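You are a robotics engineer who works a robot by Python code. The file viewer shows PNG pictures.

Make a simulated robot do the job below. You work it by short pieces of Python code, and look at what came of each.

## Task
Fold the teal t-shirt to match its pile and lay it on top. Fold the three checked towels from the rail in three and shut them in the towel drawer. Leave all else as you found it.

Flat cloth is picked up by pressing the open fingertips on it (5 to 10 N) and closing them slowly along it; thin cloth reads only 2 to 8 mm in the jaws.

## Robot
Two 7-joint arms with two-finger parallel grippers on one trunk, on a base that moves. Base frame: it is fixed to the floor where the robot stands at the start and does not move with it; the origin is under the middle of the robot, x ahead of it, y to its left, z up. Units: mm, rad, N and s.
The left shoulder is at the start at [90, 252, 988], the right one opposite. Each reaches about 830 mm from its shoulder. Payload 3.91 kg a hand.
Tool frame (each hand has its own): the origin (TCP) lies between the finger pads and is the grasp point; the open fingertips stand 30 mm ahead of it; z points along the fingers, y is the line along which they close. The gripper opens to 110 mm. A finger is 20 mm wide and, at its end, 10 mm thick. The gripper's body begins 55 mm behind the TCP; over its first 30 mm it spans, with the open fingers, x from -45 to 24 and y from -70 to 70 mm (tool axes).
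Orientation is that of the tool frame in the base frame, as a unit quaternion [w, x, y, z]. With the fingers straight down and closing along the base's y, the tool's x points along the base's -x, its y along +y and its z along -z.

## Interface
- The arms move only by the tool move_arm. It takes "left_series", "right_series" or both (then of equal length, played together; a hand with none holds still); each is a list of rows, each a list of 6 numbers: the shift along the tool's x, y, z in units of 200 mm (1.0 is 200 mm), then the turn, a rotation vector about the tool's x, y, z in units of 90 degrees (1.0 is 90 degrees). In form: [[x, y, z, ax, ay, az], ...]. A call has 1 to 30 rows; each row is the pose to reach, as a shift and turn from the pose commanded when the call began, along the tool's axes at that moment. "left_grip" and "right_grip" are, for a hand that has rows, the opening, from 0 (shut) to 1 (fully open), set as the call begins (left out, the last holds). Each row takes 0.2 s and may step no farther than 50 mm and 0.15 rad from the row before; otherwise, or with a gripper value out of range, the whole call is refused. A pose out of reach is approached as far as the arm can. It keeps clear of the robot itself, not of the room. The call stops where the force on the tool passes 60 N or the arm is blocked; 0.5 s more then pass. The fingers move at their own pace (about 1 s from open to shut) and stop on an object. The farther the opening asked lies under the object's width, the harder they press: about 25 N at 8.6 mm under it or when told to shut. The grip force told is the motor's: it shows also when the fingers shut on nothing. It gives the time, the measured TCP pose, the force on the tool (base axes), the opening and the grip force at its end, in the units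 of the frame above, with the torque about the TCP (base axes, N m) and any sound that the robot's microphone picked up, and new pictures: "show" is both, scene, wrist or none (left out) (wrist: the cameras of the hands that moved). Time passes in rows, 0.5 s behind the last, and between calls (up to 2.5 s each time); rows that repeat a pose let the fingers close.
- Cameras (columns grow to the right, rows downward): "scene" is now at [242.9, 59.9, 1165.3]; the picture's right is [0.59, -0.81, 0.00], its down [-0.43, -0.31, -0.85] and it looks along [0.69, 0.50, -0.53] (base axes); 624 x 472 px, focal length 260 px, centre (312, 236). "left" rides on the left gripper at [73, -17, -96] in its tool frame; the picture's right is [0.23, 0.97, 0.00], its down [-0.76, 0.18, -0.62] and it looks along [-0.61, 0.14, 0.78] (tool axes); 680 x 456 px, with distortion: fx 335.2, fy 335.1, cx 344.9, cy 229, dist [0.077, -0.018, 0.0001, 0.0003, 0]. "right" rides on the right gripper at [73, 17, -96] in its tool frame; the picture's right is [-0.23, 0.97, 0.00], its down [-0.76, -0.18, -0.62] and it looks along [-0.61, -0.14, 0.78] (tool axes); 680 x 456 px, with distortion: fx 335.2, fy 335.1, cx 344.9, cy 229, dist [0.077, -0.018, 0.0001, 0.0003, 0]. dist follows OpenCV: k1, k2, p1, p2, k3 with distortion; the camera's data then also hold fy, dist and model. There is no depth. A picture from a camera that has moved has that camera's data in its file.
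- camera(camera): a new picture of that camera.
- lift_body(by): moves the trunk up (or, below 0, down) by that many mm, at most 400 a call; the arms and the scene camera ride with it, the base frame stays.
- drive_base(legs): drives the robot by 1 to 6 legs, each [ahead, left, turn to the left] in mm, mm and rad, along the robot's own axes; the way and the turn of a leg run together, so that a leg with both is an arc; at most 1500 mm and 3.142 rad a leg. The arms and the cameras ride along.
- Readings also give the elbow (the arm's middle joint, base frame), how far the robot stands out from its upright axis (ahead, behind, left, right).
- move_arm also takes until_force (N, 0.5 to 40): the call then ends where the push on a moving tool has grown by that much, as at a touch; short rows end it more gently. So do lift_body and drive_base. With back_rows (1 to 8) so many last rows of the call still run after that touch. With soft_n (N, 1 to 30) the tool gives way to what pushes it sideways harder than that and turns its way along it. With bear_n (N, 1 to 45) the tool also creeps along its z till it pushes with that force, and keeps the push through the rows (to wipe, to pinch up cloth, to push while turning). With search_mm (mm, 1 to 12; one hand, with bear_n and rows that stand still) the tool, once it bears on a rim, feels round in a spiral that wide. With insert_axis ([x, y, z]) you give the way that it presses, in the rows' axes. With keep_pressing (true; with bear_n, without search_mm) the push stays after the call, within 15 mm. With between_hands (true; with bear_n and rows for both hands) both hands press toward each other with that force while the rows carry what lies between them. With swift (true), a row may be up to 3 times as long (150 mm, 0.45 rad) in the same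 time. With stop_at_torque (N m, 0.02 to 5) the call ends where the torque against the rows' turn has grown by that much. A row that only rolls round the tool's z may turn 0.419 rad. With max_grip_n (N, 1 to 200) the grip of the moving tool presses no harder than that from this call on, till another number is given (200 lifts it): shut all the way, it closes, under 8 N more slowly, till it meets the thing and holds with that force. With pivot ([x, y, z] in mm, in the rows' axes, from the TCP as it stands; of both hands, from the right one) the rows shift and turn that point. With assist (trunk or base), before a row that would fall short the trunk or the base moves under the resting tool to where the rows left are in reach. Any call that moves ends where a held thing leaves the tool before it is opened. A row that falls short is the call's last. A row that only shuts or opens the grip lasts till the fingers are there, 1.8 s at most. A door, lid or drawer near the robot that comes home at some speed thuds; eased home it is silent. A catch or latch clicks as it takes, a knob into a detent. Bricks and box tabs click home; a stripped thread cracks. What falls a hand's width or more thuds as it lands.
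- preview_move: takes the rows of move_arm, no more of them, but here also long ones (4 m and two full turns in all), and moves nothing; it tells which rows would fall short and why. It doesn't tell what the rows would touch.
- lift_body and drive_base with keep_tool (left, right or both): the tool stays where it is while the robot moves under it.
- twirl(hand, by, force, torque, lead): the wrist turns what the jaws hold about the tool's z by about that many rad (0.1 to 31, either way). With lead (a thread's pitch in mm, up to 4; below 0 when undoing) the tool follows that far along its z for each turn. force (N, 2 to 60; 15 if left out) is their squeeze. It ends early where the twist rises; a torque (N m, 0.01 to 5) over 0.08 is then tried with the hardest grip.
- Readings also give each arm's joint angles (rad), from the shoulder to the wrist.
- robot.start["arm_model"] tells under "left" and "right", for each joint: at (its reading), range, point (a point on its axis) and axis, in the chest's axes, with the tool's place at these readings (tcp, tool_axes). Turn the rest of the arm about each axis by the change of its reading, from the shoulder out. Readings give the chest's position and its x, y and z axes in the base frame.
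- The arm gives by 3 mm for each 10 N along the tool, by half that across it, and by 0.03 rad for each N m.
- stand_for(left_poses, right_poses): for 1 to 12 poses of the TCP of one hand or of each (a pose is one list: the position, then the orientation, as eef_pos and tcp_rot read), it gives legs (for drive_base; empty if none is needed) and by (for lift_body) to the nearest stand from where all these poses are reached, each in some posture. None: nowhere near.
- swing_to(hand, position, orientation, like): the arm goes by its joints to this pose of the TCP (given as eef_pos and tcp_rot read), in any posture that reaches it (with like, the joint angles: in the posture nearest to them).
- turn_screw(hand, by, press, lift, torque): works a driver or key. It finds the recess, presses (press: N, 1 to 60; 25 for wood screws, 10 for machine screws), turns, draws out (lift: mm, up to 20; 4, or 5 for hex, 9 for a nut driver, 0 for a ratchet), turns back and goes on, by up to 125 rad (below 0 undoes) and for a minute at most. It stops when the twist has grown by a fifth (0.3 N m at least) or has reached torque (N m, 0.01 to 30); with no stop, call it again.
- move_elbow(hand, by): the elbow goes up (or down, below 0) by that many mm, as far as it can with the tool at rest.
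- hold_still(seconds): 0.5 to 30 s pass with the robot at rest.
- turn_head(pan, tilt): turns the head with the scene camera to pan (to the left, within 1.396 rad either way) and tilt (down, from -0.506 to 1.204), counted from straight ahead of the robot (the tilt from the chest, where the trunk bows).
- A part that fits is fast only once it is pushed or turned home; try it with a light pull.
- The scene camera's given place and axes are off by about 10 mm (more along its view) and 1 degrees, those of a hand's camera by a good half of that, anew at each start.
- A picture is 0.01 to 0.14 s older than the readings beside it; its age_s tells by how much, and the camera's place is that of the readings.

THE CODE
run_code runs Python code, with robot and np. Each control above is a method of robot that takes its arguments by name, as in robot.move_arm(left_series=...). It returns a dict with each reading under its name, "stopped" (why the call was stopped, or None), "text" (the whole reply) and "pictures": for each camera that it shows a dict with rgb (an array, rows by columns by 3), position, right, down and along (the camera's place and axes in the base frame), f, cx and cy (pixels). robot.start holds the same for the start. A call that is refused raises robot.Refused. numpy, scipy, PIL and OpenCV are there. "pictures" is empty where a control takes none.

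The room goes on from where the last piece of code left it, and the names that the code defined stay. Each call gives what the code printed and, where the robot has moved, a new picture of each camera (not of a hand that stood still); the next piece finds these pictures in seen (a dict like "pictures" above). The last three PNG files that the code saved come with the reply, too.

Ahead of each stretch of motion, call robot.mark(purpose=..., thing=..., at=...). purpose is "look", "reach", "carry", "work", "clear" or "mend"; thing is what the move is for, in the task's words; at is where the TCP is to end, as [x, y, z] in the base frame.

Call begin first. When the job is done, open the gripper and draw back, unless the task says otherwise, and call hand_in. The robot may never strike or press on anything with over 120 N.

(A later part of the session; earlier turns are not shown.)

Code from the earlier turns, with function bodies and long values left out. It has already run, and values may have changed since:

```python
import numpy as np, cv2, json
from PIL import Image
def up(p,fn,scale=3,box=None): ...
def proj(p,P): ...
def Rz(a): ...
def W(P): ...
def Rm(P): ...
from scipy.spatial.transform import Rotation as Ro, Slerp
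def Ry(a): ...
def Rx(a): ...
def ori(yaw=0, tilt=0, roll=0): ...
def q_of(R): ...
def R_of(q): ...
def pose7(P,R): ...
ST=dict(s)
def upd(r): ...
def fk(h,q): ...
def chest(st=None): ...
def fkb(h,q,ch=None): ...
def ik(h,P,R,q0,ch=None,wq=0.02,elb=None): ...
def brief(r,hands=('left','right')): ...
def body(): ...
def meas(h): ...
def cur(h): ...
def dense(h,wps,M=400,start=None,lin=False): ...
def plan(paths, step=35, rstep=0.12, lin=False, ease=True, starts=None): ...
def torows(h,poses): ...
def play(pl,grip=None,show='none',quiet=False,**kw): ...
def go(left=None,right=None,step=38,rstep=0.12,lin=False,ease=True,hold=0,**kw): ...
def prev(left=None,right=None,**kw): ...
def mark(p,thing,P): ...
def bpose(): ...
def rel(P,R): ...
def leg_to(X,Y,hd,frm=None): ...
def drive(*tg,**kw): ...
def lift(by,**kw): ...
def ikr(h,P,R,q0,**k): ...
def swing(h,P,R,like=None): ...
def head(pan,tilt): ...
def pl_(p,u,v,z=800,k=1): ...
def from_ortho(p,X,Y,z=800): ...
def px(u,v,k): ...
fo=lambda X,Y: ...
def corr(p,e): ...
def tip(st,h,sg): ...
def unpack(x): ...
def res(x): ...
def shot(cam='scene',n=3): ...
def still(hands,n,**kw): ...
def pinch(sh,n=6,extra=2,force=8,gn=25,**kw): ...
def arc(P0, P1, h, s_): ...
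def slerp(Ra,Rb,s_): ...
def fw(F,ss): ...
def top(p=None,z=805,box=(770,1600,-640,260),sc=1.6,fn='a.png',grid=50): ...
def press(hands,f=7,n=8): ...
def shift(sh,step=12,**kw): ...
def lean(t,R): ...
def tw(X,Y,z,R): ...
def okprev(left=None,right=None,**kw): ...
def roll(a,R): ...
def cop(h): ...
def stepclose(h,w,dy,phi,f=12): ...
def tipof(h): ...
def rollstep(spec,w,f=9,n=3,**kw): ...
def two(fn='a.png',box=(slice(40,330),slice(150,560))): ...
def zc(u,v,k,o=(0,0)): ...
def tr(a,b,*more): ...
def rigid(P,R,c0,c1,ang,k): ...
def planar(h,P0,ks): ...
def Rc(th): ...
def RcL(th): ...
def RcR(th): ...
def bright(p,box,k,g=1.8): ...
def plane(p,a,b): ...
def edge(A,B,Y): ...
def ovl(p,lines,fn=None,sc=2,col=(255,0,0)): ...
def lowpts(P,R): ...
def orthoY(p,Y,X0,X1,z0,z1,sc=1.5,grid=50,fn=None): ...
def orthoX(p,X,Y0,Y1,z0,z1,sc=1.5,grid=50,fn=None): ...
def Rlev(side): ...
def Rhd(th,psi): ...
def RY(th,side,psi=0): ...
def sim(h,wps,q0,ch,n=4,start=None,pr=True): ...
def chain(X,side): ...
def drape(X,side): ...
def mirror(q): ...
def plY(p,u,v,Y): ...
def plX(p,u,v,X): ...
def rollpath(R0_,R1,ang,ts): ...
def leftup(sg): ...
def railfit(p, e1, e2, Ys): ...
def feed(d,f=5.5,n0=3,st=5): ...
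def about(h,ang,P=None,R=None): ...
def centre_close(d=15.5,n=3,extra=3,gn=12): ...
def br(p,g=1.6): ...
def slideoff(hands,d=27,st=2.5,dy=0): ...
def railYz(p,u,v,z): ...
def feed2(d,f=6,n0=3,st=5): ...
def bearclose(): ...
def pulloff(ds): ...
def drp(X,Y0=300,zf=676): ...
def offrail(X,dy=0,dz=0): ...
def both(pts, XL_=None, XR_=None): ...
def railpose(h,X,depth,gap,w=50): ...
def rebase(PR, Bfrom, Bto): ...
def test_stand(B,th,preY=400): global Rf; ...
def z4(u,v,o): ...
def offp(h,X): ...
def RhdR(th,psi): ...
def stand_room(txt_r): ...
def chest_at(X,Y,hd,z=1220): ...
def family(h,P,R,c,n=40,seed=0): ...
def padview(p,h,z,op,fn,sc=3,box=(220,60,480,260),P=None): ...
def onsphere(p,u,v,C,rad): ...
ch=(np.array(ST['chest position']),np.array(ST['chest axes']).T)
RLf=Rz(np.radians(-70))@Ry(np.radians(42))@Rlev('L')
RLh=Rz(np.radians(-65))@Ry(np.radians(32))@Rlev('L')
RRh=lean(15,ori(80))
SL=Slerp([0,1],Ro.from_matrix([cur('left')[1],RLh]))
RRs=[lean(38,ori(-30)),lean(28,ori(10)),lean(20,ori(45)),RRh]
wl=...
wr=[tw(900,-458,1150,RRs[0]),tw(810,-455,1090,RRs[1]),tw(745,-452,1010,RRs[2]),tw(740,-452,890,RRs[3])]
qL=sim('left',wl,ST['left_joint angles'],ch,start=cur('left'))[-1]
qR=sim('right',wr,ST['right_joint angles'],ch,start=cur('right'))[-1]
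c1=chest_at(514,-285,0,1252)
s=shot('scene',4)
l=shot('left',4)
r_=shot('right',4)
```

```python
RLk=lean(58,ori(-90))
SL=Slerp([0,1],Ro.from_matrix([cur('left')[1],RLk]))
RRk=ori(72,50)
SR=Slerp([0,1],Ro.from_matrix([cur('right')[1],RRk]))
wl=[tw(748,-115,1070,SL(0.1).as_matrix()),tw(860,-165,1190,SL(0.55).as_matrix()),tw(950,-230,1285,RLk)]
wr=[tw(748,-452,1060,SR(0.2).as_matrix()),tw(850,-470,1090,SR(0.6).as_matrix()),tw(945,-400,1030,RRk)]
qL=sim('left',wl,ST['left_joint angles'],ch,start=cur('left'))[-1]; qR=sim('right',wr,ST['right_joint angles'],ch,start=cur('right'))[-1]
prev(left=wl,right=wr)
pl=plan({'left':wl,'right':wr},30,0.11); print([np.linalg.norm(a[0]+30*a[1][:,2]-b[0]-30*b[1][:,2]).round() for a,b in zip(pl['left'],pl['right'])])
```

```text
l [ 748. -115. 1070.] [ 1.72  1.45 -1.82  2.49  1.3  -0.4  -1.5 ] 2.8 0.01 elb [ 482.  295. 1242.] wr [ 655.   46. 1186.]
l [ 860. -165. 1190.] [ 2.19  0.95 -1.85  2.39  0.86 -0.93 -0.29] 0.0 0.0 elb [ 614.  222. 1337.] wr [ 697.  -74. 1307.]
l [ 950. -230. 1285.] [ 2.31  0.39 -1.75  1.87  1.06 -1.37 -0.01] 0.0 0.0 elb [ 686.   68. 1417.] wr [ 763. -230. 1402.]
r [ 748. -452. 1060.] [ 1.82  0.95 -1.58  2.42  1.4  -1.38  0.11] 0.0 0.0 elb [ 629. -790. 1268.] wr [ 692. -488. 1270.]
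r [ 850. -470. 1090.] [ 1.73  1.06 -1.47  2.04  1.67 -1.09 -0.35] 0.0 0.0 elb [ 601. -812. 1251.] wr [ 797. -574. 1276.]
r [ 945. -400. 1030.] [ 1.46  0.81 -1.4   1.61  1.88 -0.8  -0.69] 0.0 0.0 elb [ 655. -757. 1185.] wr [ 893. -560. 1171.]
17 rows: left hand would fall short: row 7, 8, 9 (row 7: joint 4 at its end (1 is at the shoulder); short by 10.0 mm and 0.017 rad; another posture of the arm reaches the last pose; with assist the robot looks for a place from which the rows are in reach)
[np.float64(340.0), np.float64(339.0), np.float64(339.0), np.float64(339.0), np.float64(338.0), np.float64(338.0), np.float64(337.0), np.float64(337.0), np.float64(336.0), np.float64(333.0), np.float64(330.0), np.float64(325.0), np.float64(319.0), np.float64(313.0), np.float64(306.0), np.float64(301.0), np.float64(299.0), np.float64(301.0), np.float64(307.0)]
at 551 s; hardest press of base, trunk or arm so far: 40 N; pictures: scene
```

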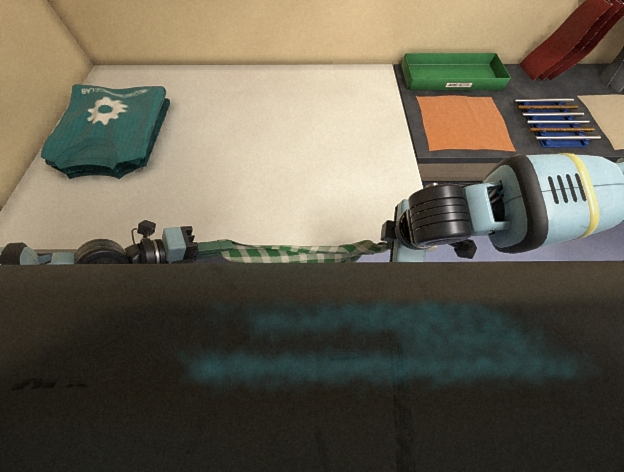

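```python
wl=[tw(800,-118,1050,SL(0.1).as_matrix()),tw(890,-165,1180,SL(0.55).as_matrix()),tw(960,-230,1285,RLk)]
wr=[tw(795,-452,1040,SR(0.2).as_matrix()),tw(880,-465,1075,SR(0.6).as_matrix()),tw(955,-390,1020,RRk)]
okprev(left=wl,right=wr)
mark('mend','green checked towel',wl[-1][0])
r=go(left=wl,right=wr,step=28,rstep=0.11)
r=head(0,0.7)
s=shot('scene',2); l=shot('left',2); r_=shot('right',2)
up(br(s,1.2),'a.png',2); up(br(l,1.4),'b.png',1.5); up(br(r_,1.5),'c.png',1.5)
```

```text
t 555.7 stopped: None
  left room [ 935.9 -227.3 1300.8] F [-0.8  0.2 -0.1] w 2.0 g 25.1 q [ 1.69  0.29 -1.03  1.83  0.59 -1.83 -0.46] elb [ 741.   36. 1248.]
  right room [ 947.1 -411.  1039.1] F [-0.5 -1.3  1.1] w 1.4 g 24.3 q [ 1.47  0.77 -1.43  1.56  1.89 -0.77 -0.7 ] elb [ 664. -746. 1183.]
  ! left joints allow a turn about the tool's z of: [2.967, -3.142]
  ! right joints allow a turn about the tool's z of: [4.189, -2.269]
  ! hardest press of base, trunk or arm so far: 40 N
  ! stops so far: 2
at 558 s; hardest press of base, trunk or arm so far: 40 N; pictures: scene, right, left, a.png, b.png, c.png
```

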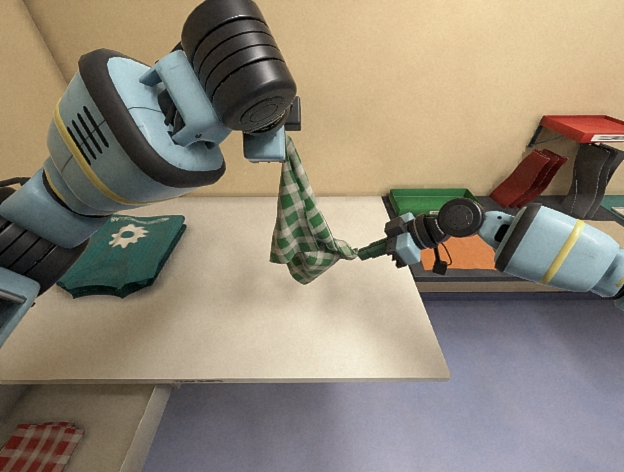

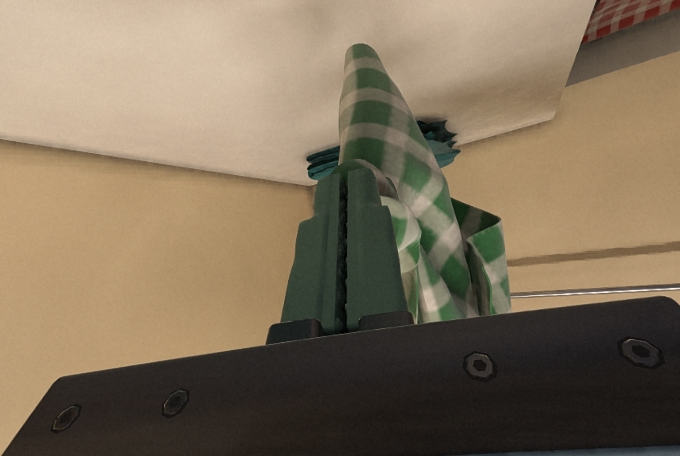

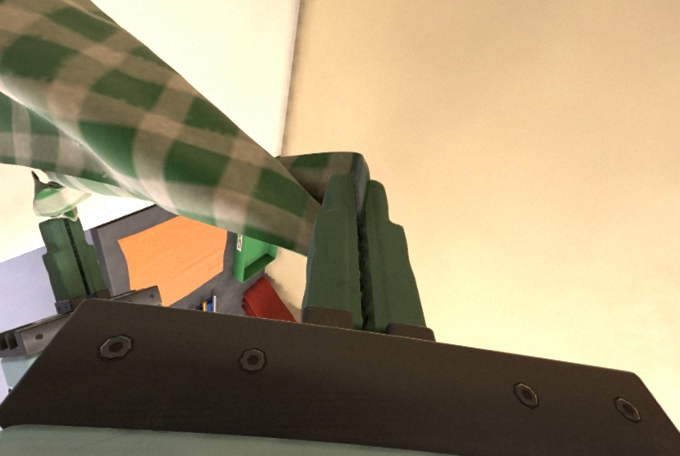

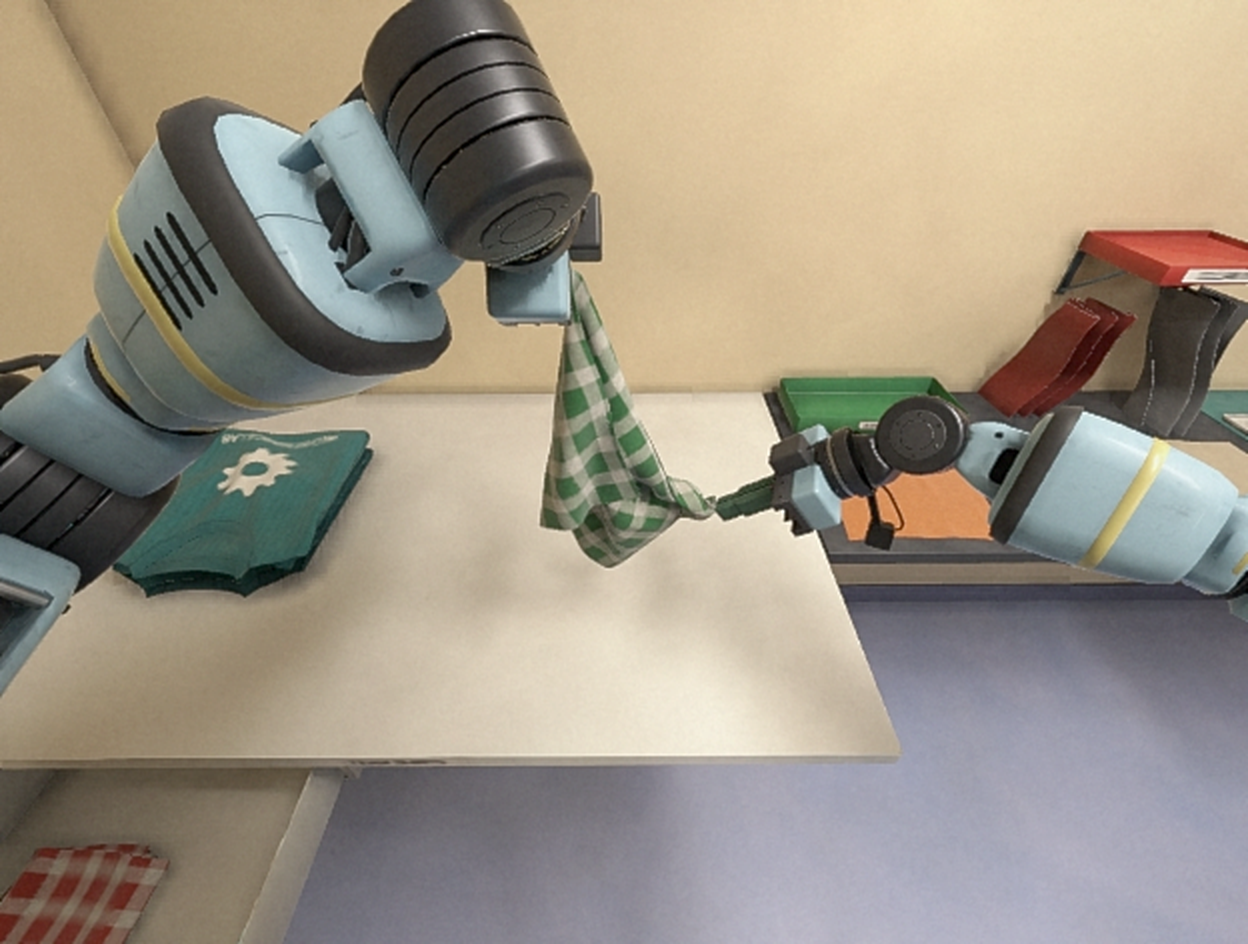

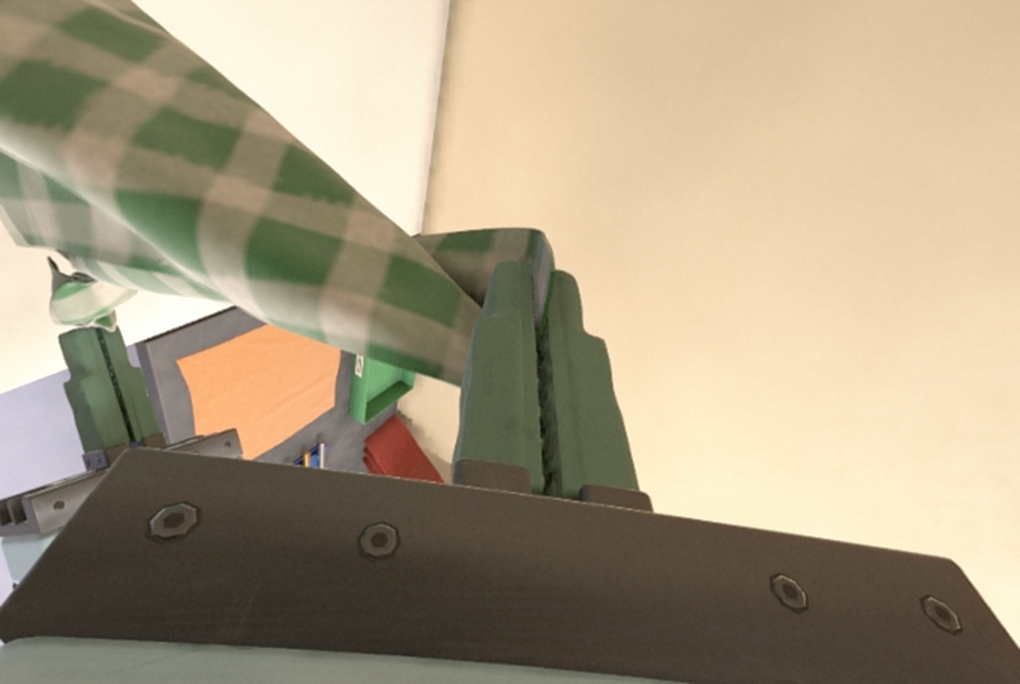

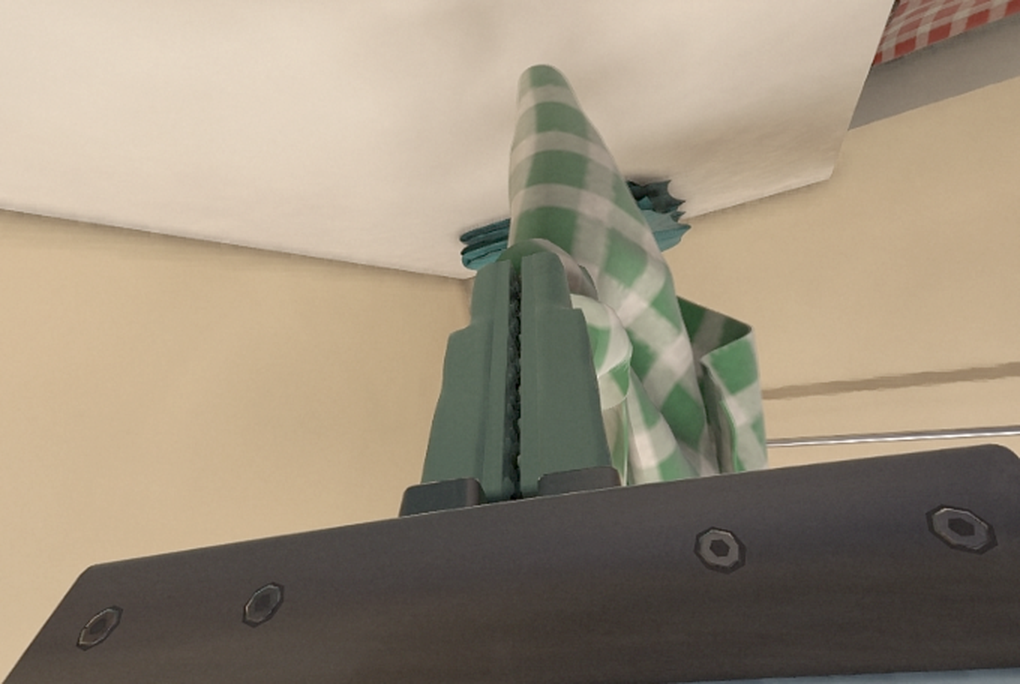

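```python
RRk2=ori(72,62)
wr=[tw(935,-450,1040,RRk2)]
mark('clear','green checked towel',wr[-1][0])
r=still(('right',),1,grip=52,quiet=True)
r=go(right=wr,step=20)
s=shot('scene',1); r_=shot('right',1)
up(br(s,1.2),'a.png',4,(220,110,420,350)); Image.fromarray(br(r_,1.4)['rgb'][::-1,::-1]).resize((1020,684),Image.LANCZOS).save('c.png')
```

```text
t 560.4 stopped: None
  right room [ 926.4 -475.  1053.7] F [-0.3 -1.4  1.1] w 52.4 g 0.1 q [ 1.26  0.95 -1.22  1.62  2.15 -0.76 -1.02] elb [ 609. -792. 1160.]
  ! right joints allow a turn about the tool's z of: [4.363, -2.094]
  ! hardest press of base, trunk or arm so far: 40 N
  ! stops so far: 2
at 561 s; hardest press of base, trunk or arm so far: 40 N; pictures: scene, right, a.png, c.png
```

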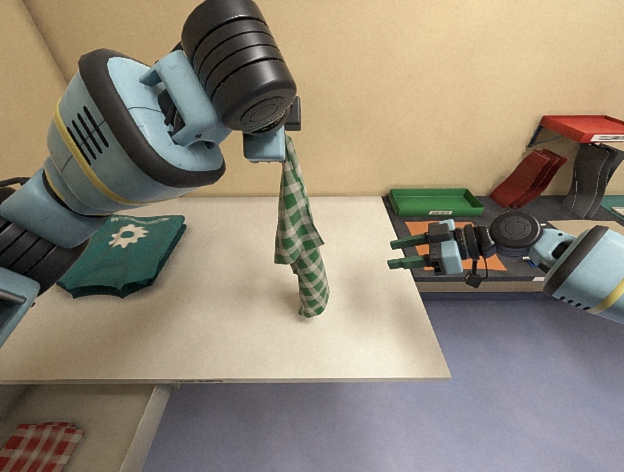

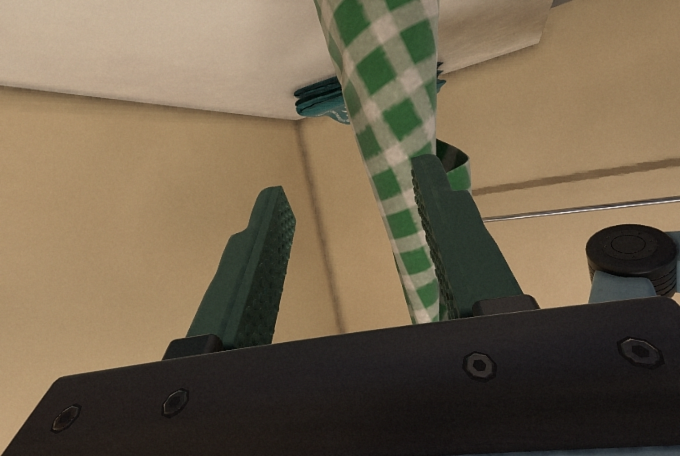

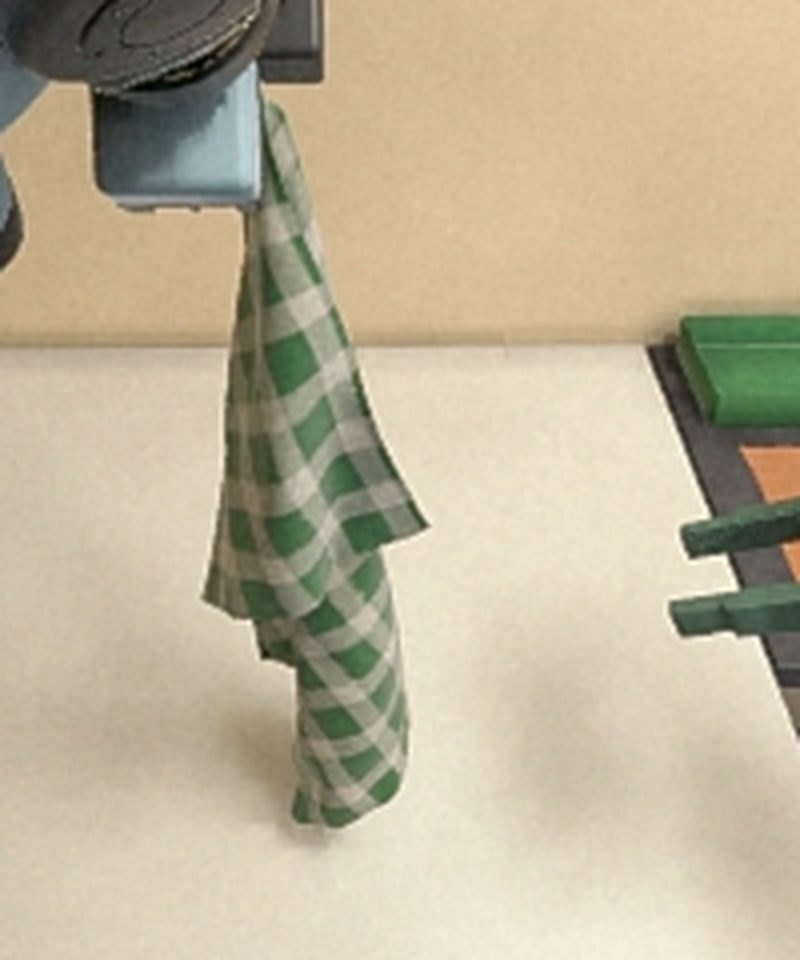

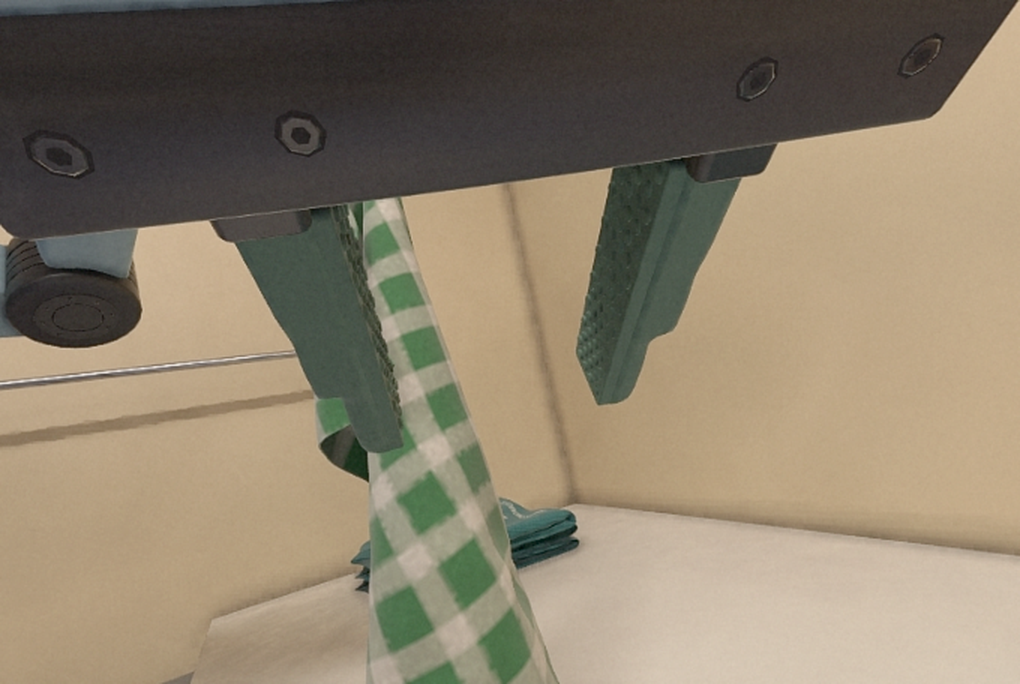

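```python
s=shot('scene',3); r_=shot('right',3); l=shot('left',3)
up(br(s,1.2),'a.png',6,(250,170,360,340)); up(br(r_,1.5),'c.png',3,(280,0,560,340)); up(br(l,1.4),'b.png',2,(0,0,450,340))
```

```text
at 565 s; hardest press of base, trunk or arm so far: 40 N; pictures: a.png, c.png, b.png
```

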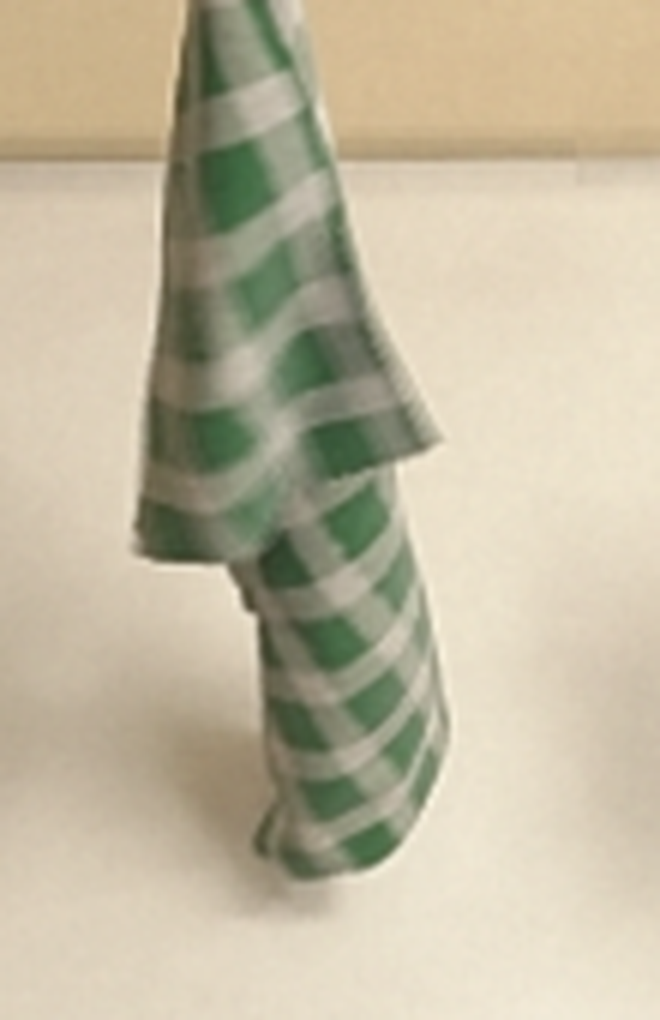

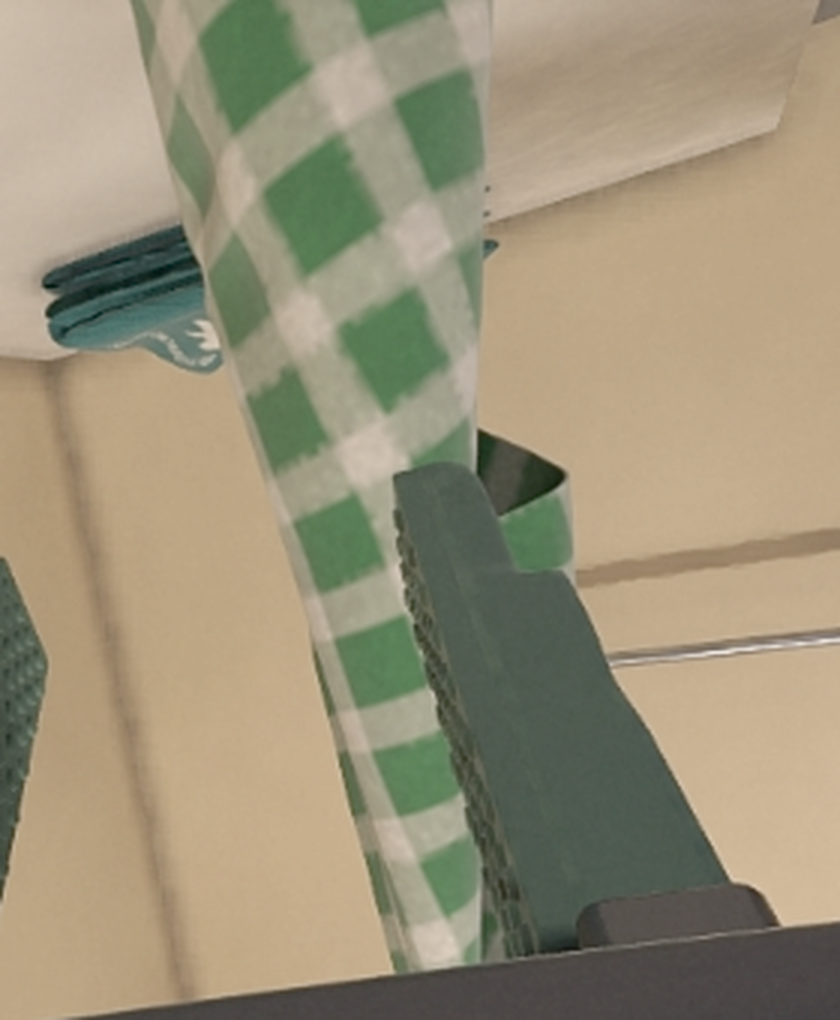

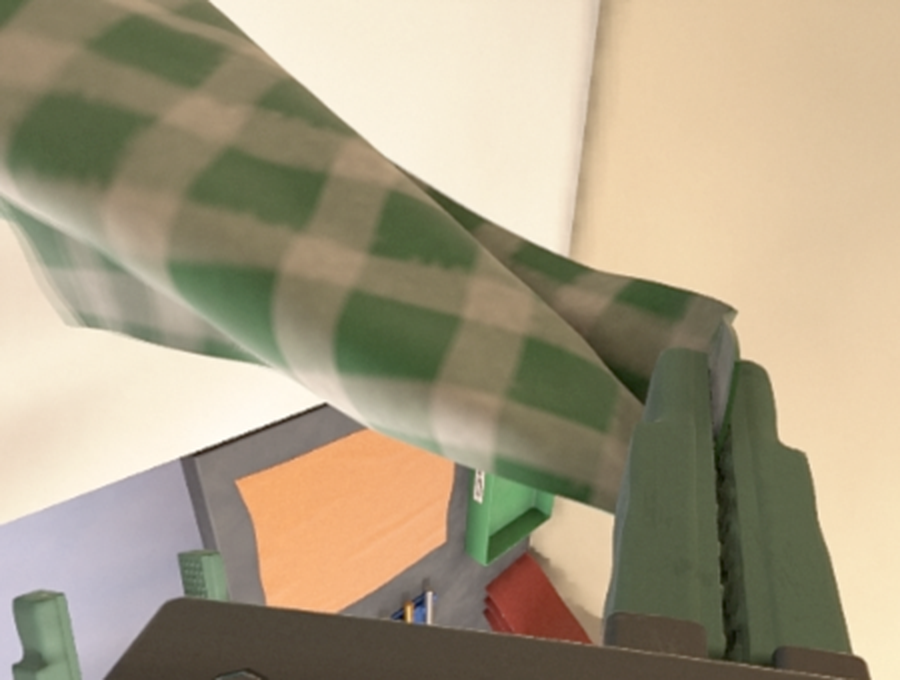

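```python
print(tr((s,323.8,243),(l,36.5,163)))
print(tr((s,303,250),(l,4,104)))
s=shot('scene',1); l=shot('left',1); r_=shot('right',1)
up(br(s,1.2),'a.png',6,(250,170,360,340)); up(br(l,1.4),'b.png',4,(0,60,220,260)); up(br(r_,1.5),'c.png',3,(280,0,560,340))
```

```text
(array([ 929.7, -306.6, 1087.7]), [0.7, 0.7])
(array([ 925.7, -267.8, 1077.1]), [5.9, 5.9])
at 566 s; hardest press of base, trunk or arm so far: 40 N; pictures: a.png, b.png, c.png
```

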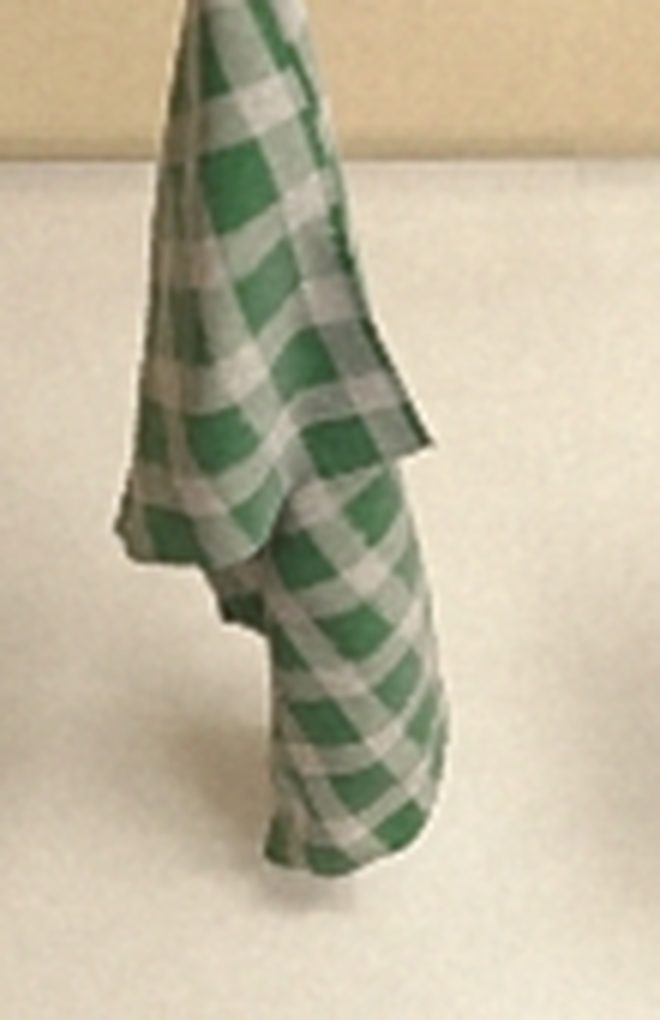

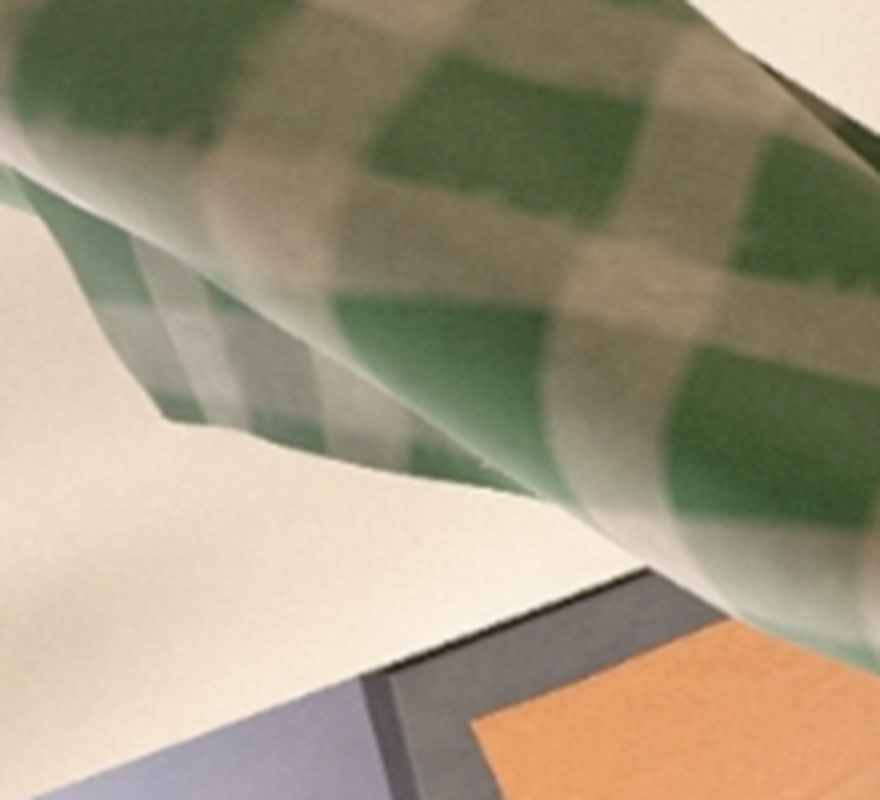

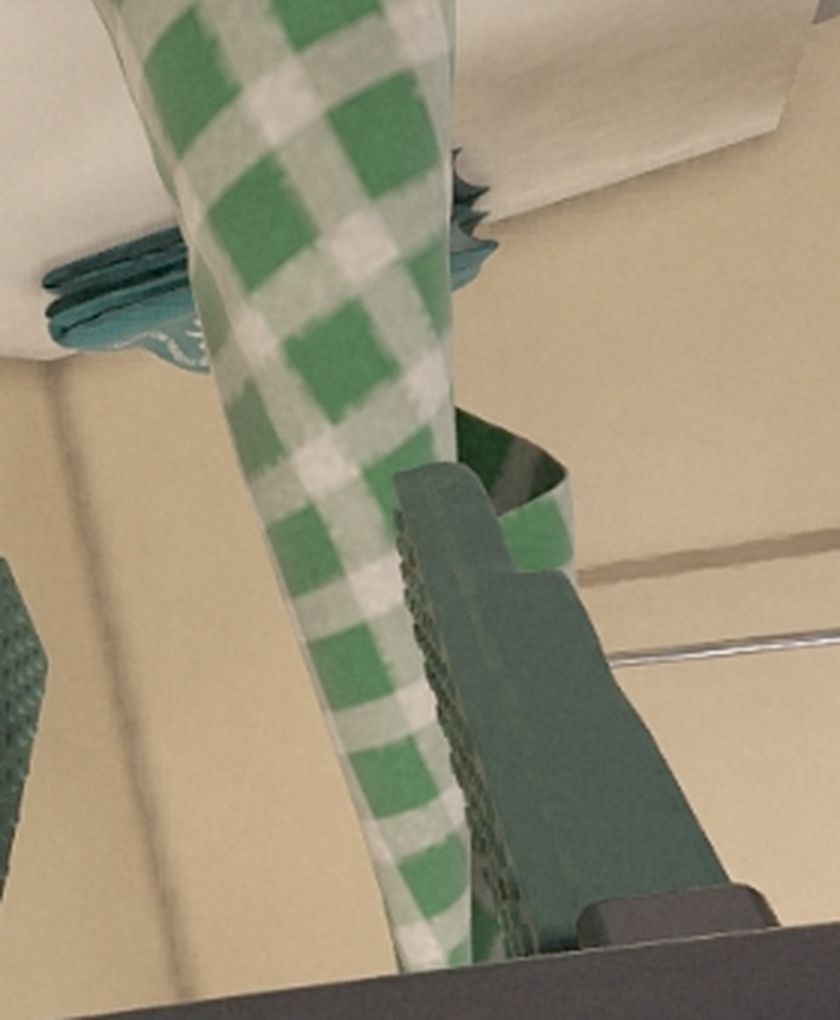

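```python
print(tr((s,322.3,244.2),(l,41,164.5)))
print(proj(r_,W(np.array([[930,-305,1087],[928,-268,1077],[940,-270,1130.]]))).round())
for Y in (-300,-280,-260,-240): print(Y,plY(r_,432,180,Y),plY(r_,378,180,Y),plY(r_,470,160,Y))
print(plX(s,316.5,248,985),plX(s,323,282,985),plX(s,297,262,900))
```

```text
(array([ 929.7, -305.5, 1087.3]), [3.6, 3.6])
[[439. 213.]
 [447. 193.]
 [442. 252.]]
-300 [ 932.58073621 -300.         1060.47145952] [ 977.66680297 -300.         1052.38482254] [ 902.73185391 -300.         1050.62077149]
-280 [ 936.60792507 -280.         1062.01916188] [ 984.94132352 -280.         1053.35008349] [ 904.60917189 -280.         1051.45897636]
-260 [ 940.63511392 -260.         1063.56686425] [ 992.21584407 -260.         1054.31534444] [ 906.48648987 -260.         1052.29718123]
-240 [ 944.66230277 -240.         1065.11456662] [ 999.49036462 -240.         1055.28060539] [ 908.36380784 -240.         1053.1353861 ]
[ 985.         -292.70503143 1022.1137776 ] [ 985.         -310.94352535  898.24018502] [ 900.         -251.53205478 1062.63201621]
at 566 s; hardest press of base, trunk or arm so far: 40 N; pictures: none, as the robot has not moved
```

```python
Rg=ori(82,74); zg=Rg[:,2]
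Tg=np.array([925,-277,1093.])
wr=[tw(*(Tg-55*zg),Rg)]
okprev(right=wr+[tw(*Tg,Rg)])
mark('reach','green checked towel',tw(*Tg,Rg)[0])
r=go(right=wr,grip=40,step=30)
s=shot('scene',1); r_=shot('right',1); l=shot('left',1)
up(br(s,1.2),'a.png',6,(250,170,400,340)); Image.fromarray(br(r_,1.4)['rgb'][::-1,::-1]).resize((1360,912),Image.LANCZOS).save('c.png')
```

```text
t 567.6 stopped: None
  right room [ 913.2 -357.7 1116.9] F [-0.2 -1.9  2.2] w 40.4 g 0.1 q [ 1.3   0.74 -1.17  1.63  2.25 -0.73 -1.05] elb [ 656. -740. 1147.]
  ! right joints allow a turn about the tool's z of: [4.363, -2.094]
  ! hardest press of base, trunk or arm so far: 40 N
  ! stops so far: 2
at 568 s; hardest press of base, trunk or arm so far: 40 N; pictures: scene, right, a.png, c.png
```

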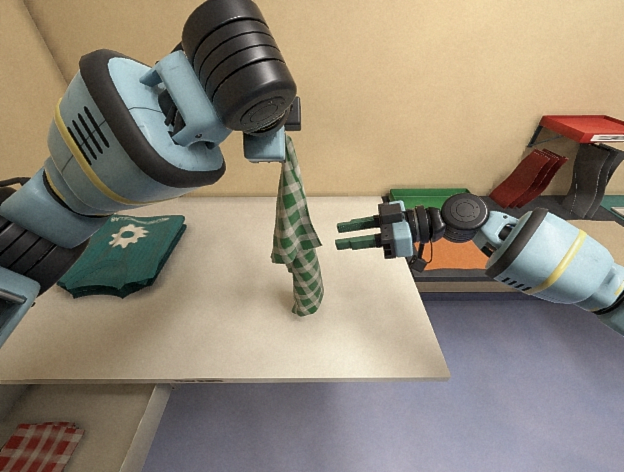

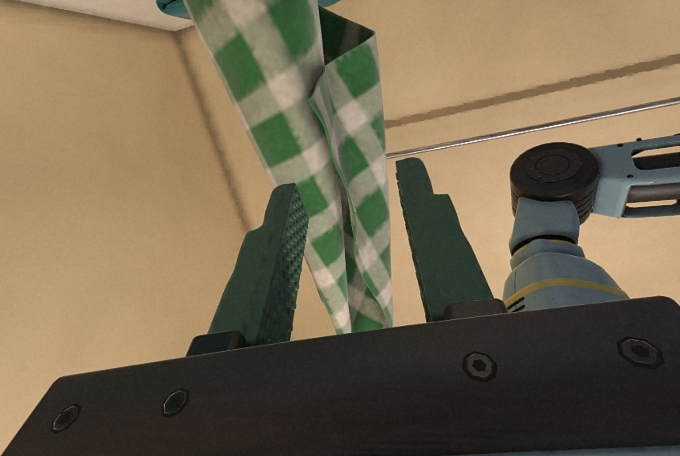

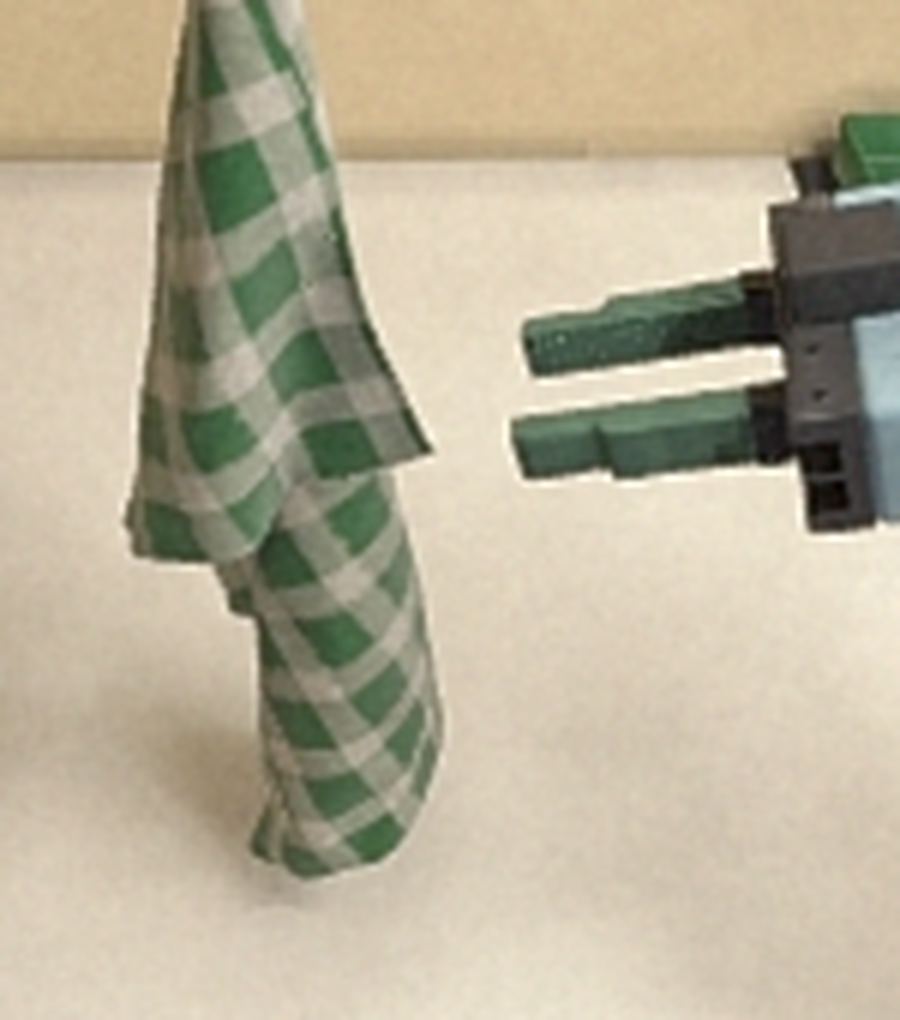

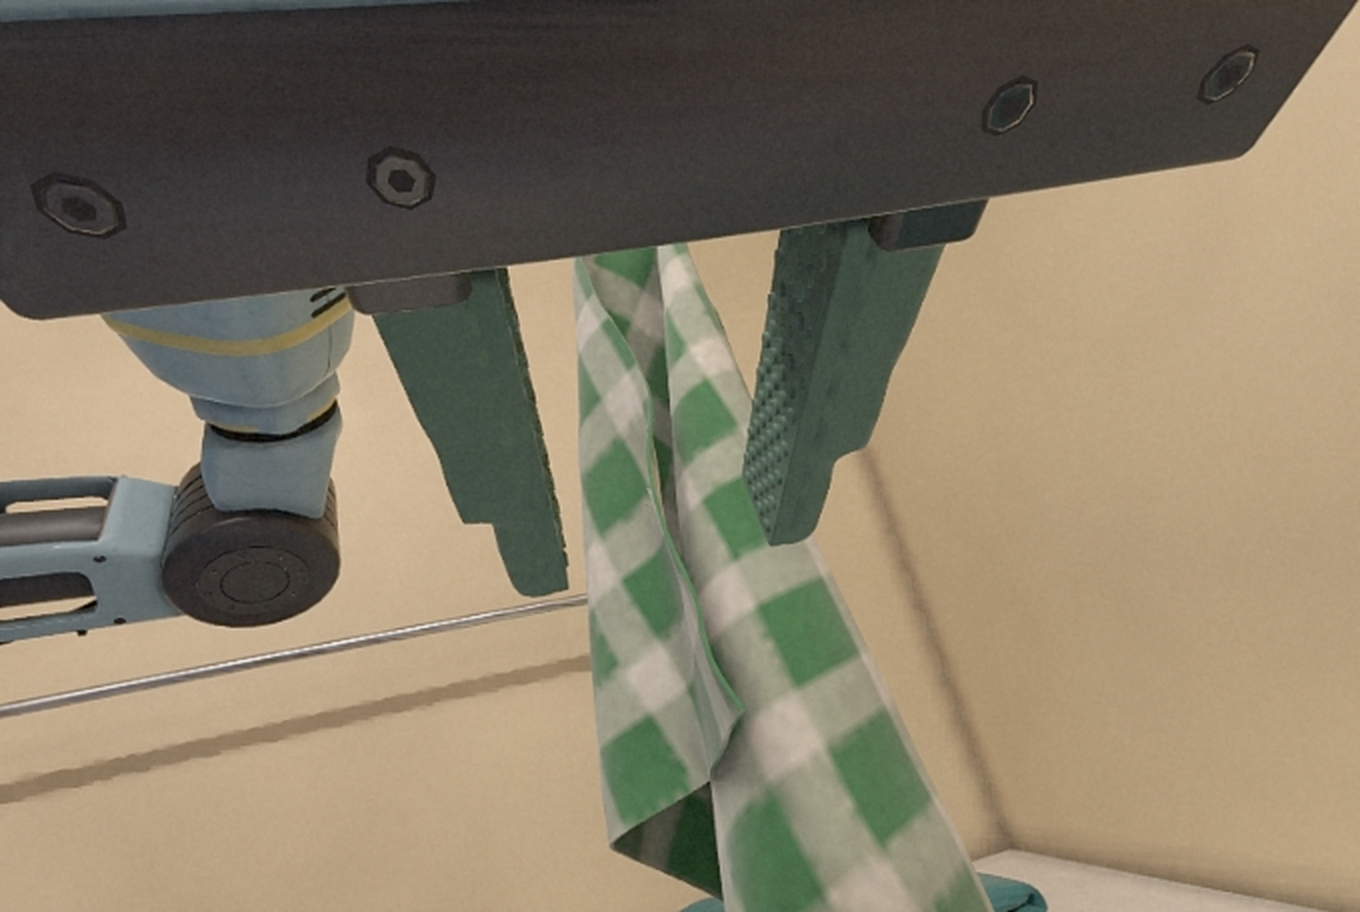

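```python
c4=tr((s,322.3,245.6),(r_,309,98)); print(c4, tr((s,302.5,249.5),(r_,325,66)), tipof('right'))
C4=c4[0]
Tg=np.array([C4[0]-3,C4[1]+29,C4[2]+6])
print(Tg)
r=go(right=[tw(*Tg,Rg)],step=20,quiet=True)
r=still(('right',),2,grip=0)
s=shot('scene',1); r_=shot('right',1)
up(br(s,1.2),'a.png',6,(250,170,400,340)); Image.fromarray(br(r_,1.4)['rgb'][::-1,::-1]).resize((1360,912),Image.LANCZOS).save('c.png')
```

```text
(array([ 934.1, -303.9, 1076.8]), [0.9, 0.9]) (array([ 935.2, -262. , 1063.7]), [0.1, 0.1]) [ 917.09697229 -329.19060843 1108.49336722]
[ 931.1 -274.9 1082.8]
t 569.9 stopped: None
  right room [ 926.6 -303.  1090.5] F [-0.4 -1.9  2.3] w 2.0 g 25.3 q [ 1.3   0.59 -1.22  1.53  2.19 -0.67 -1.06] elb [ 680. -698. 1133.]
  ! right joints allow a turn about the tool's z of: [4.363, -2.094]
  ! hardest press of base, trunk or arm so far: 40 N
  ! stops so far: 2
at 570 s; hardest press of base, trunk or arm so far: 40 N; pictures: scene, right, a.png, c.png
```

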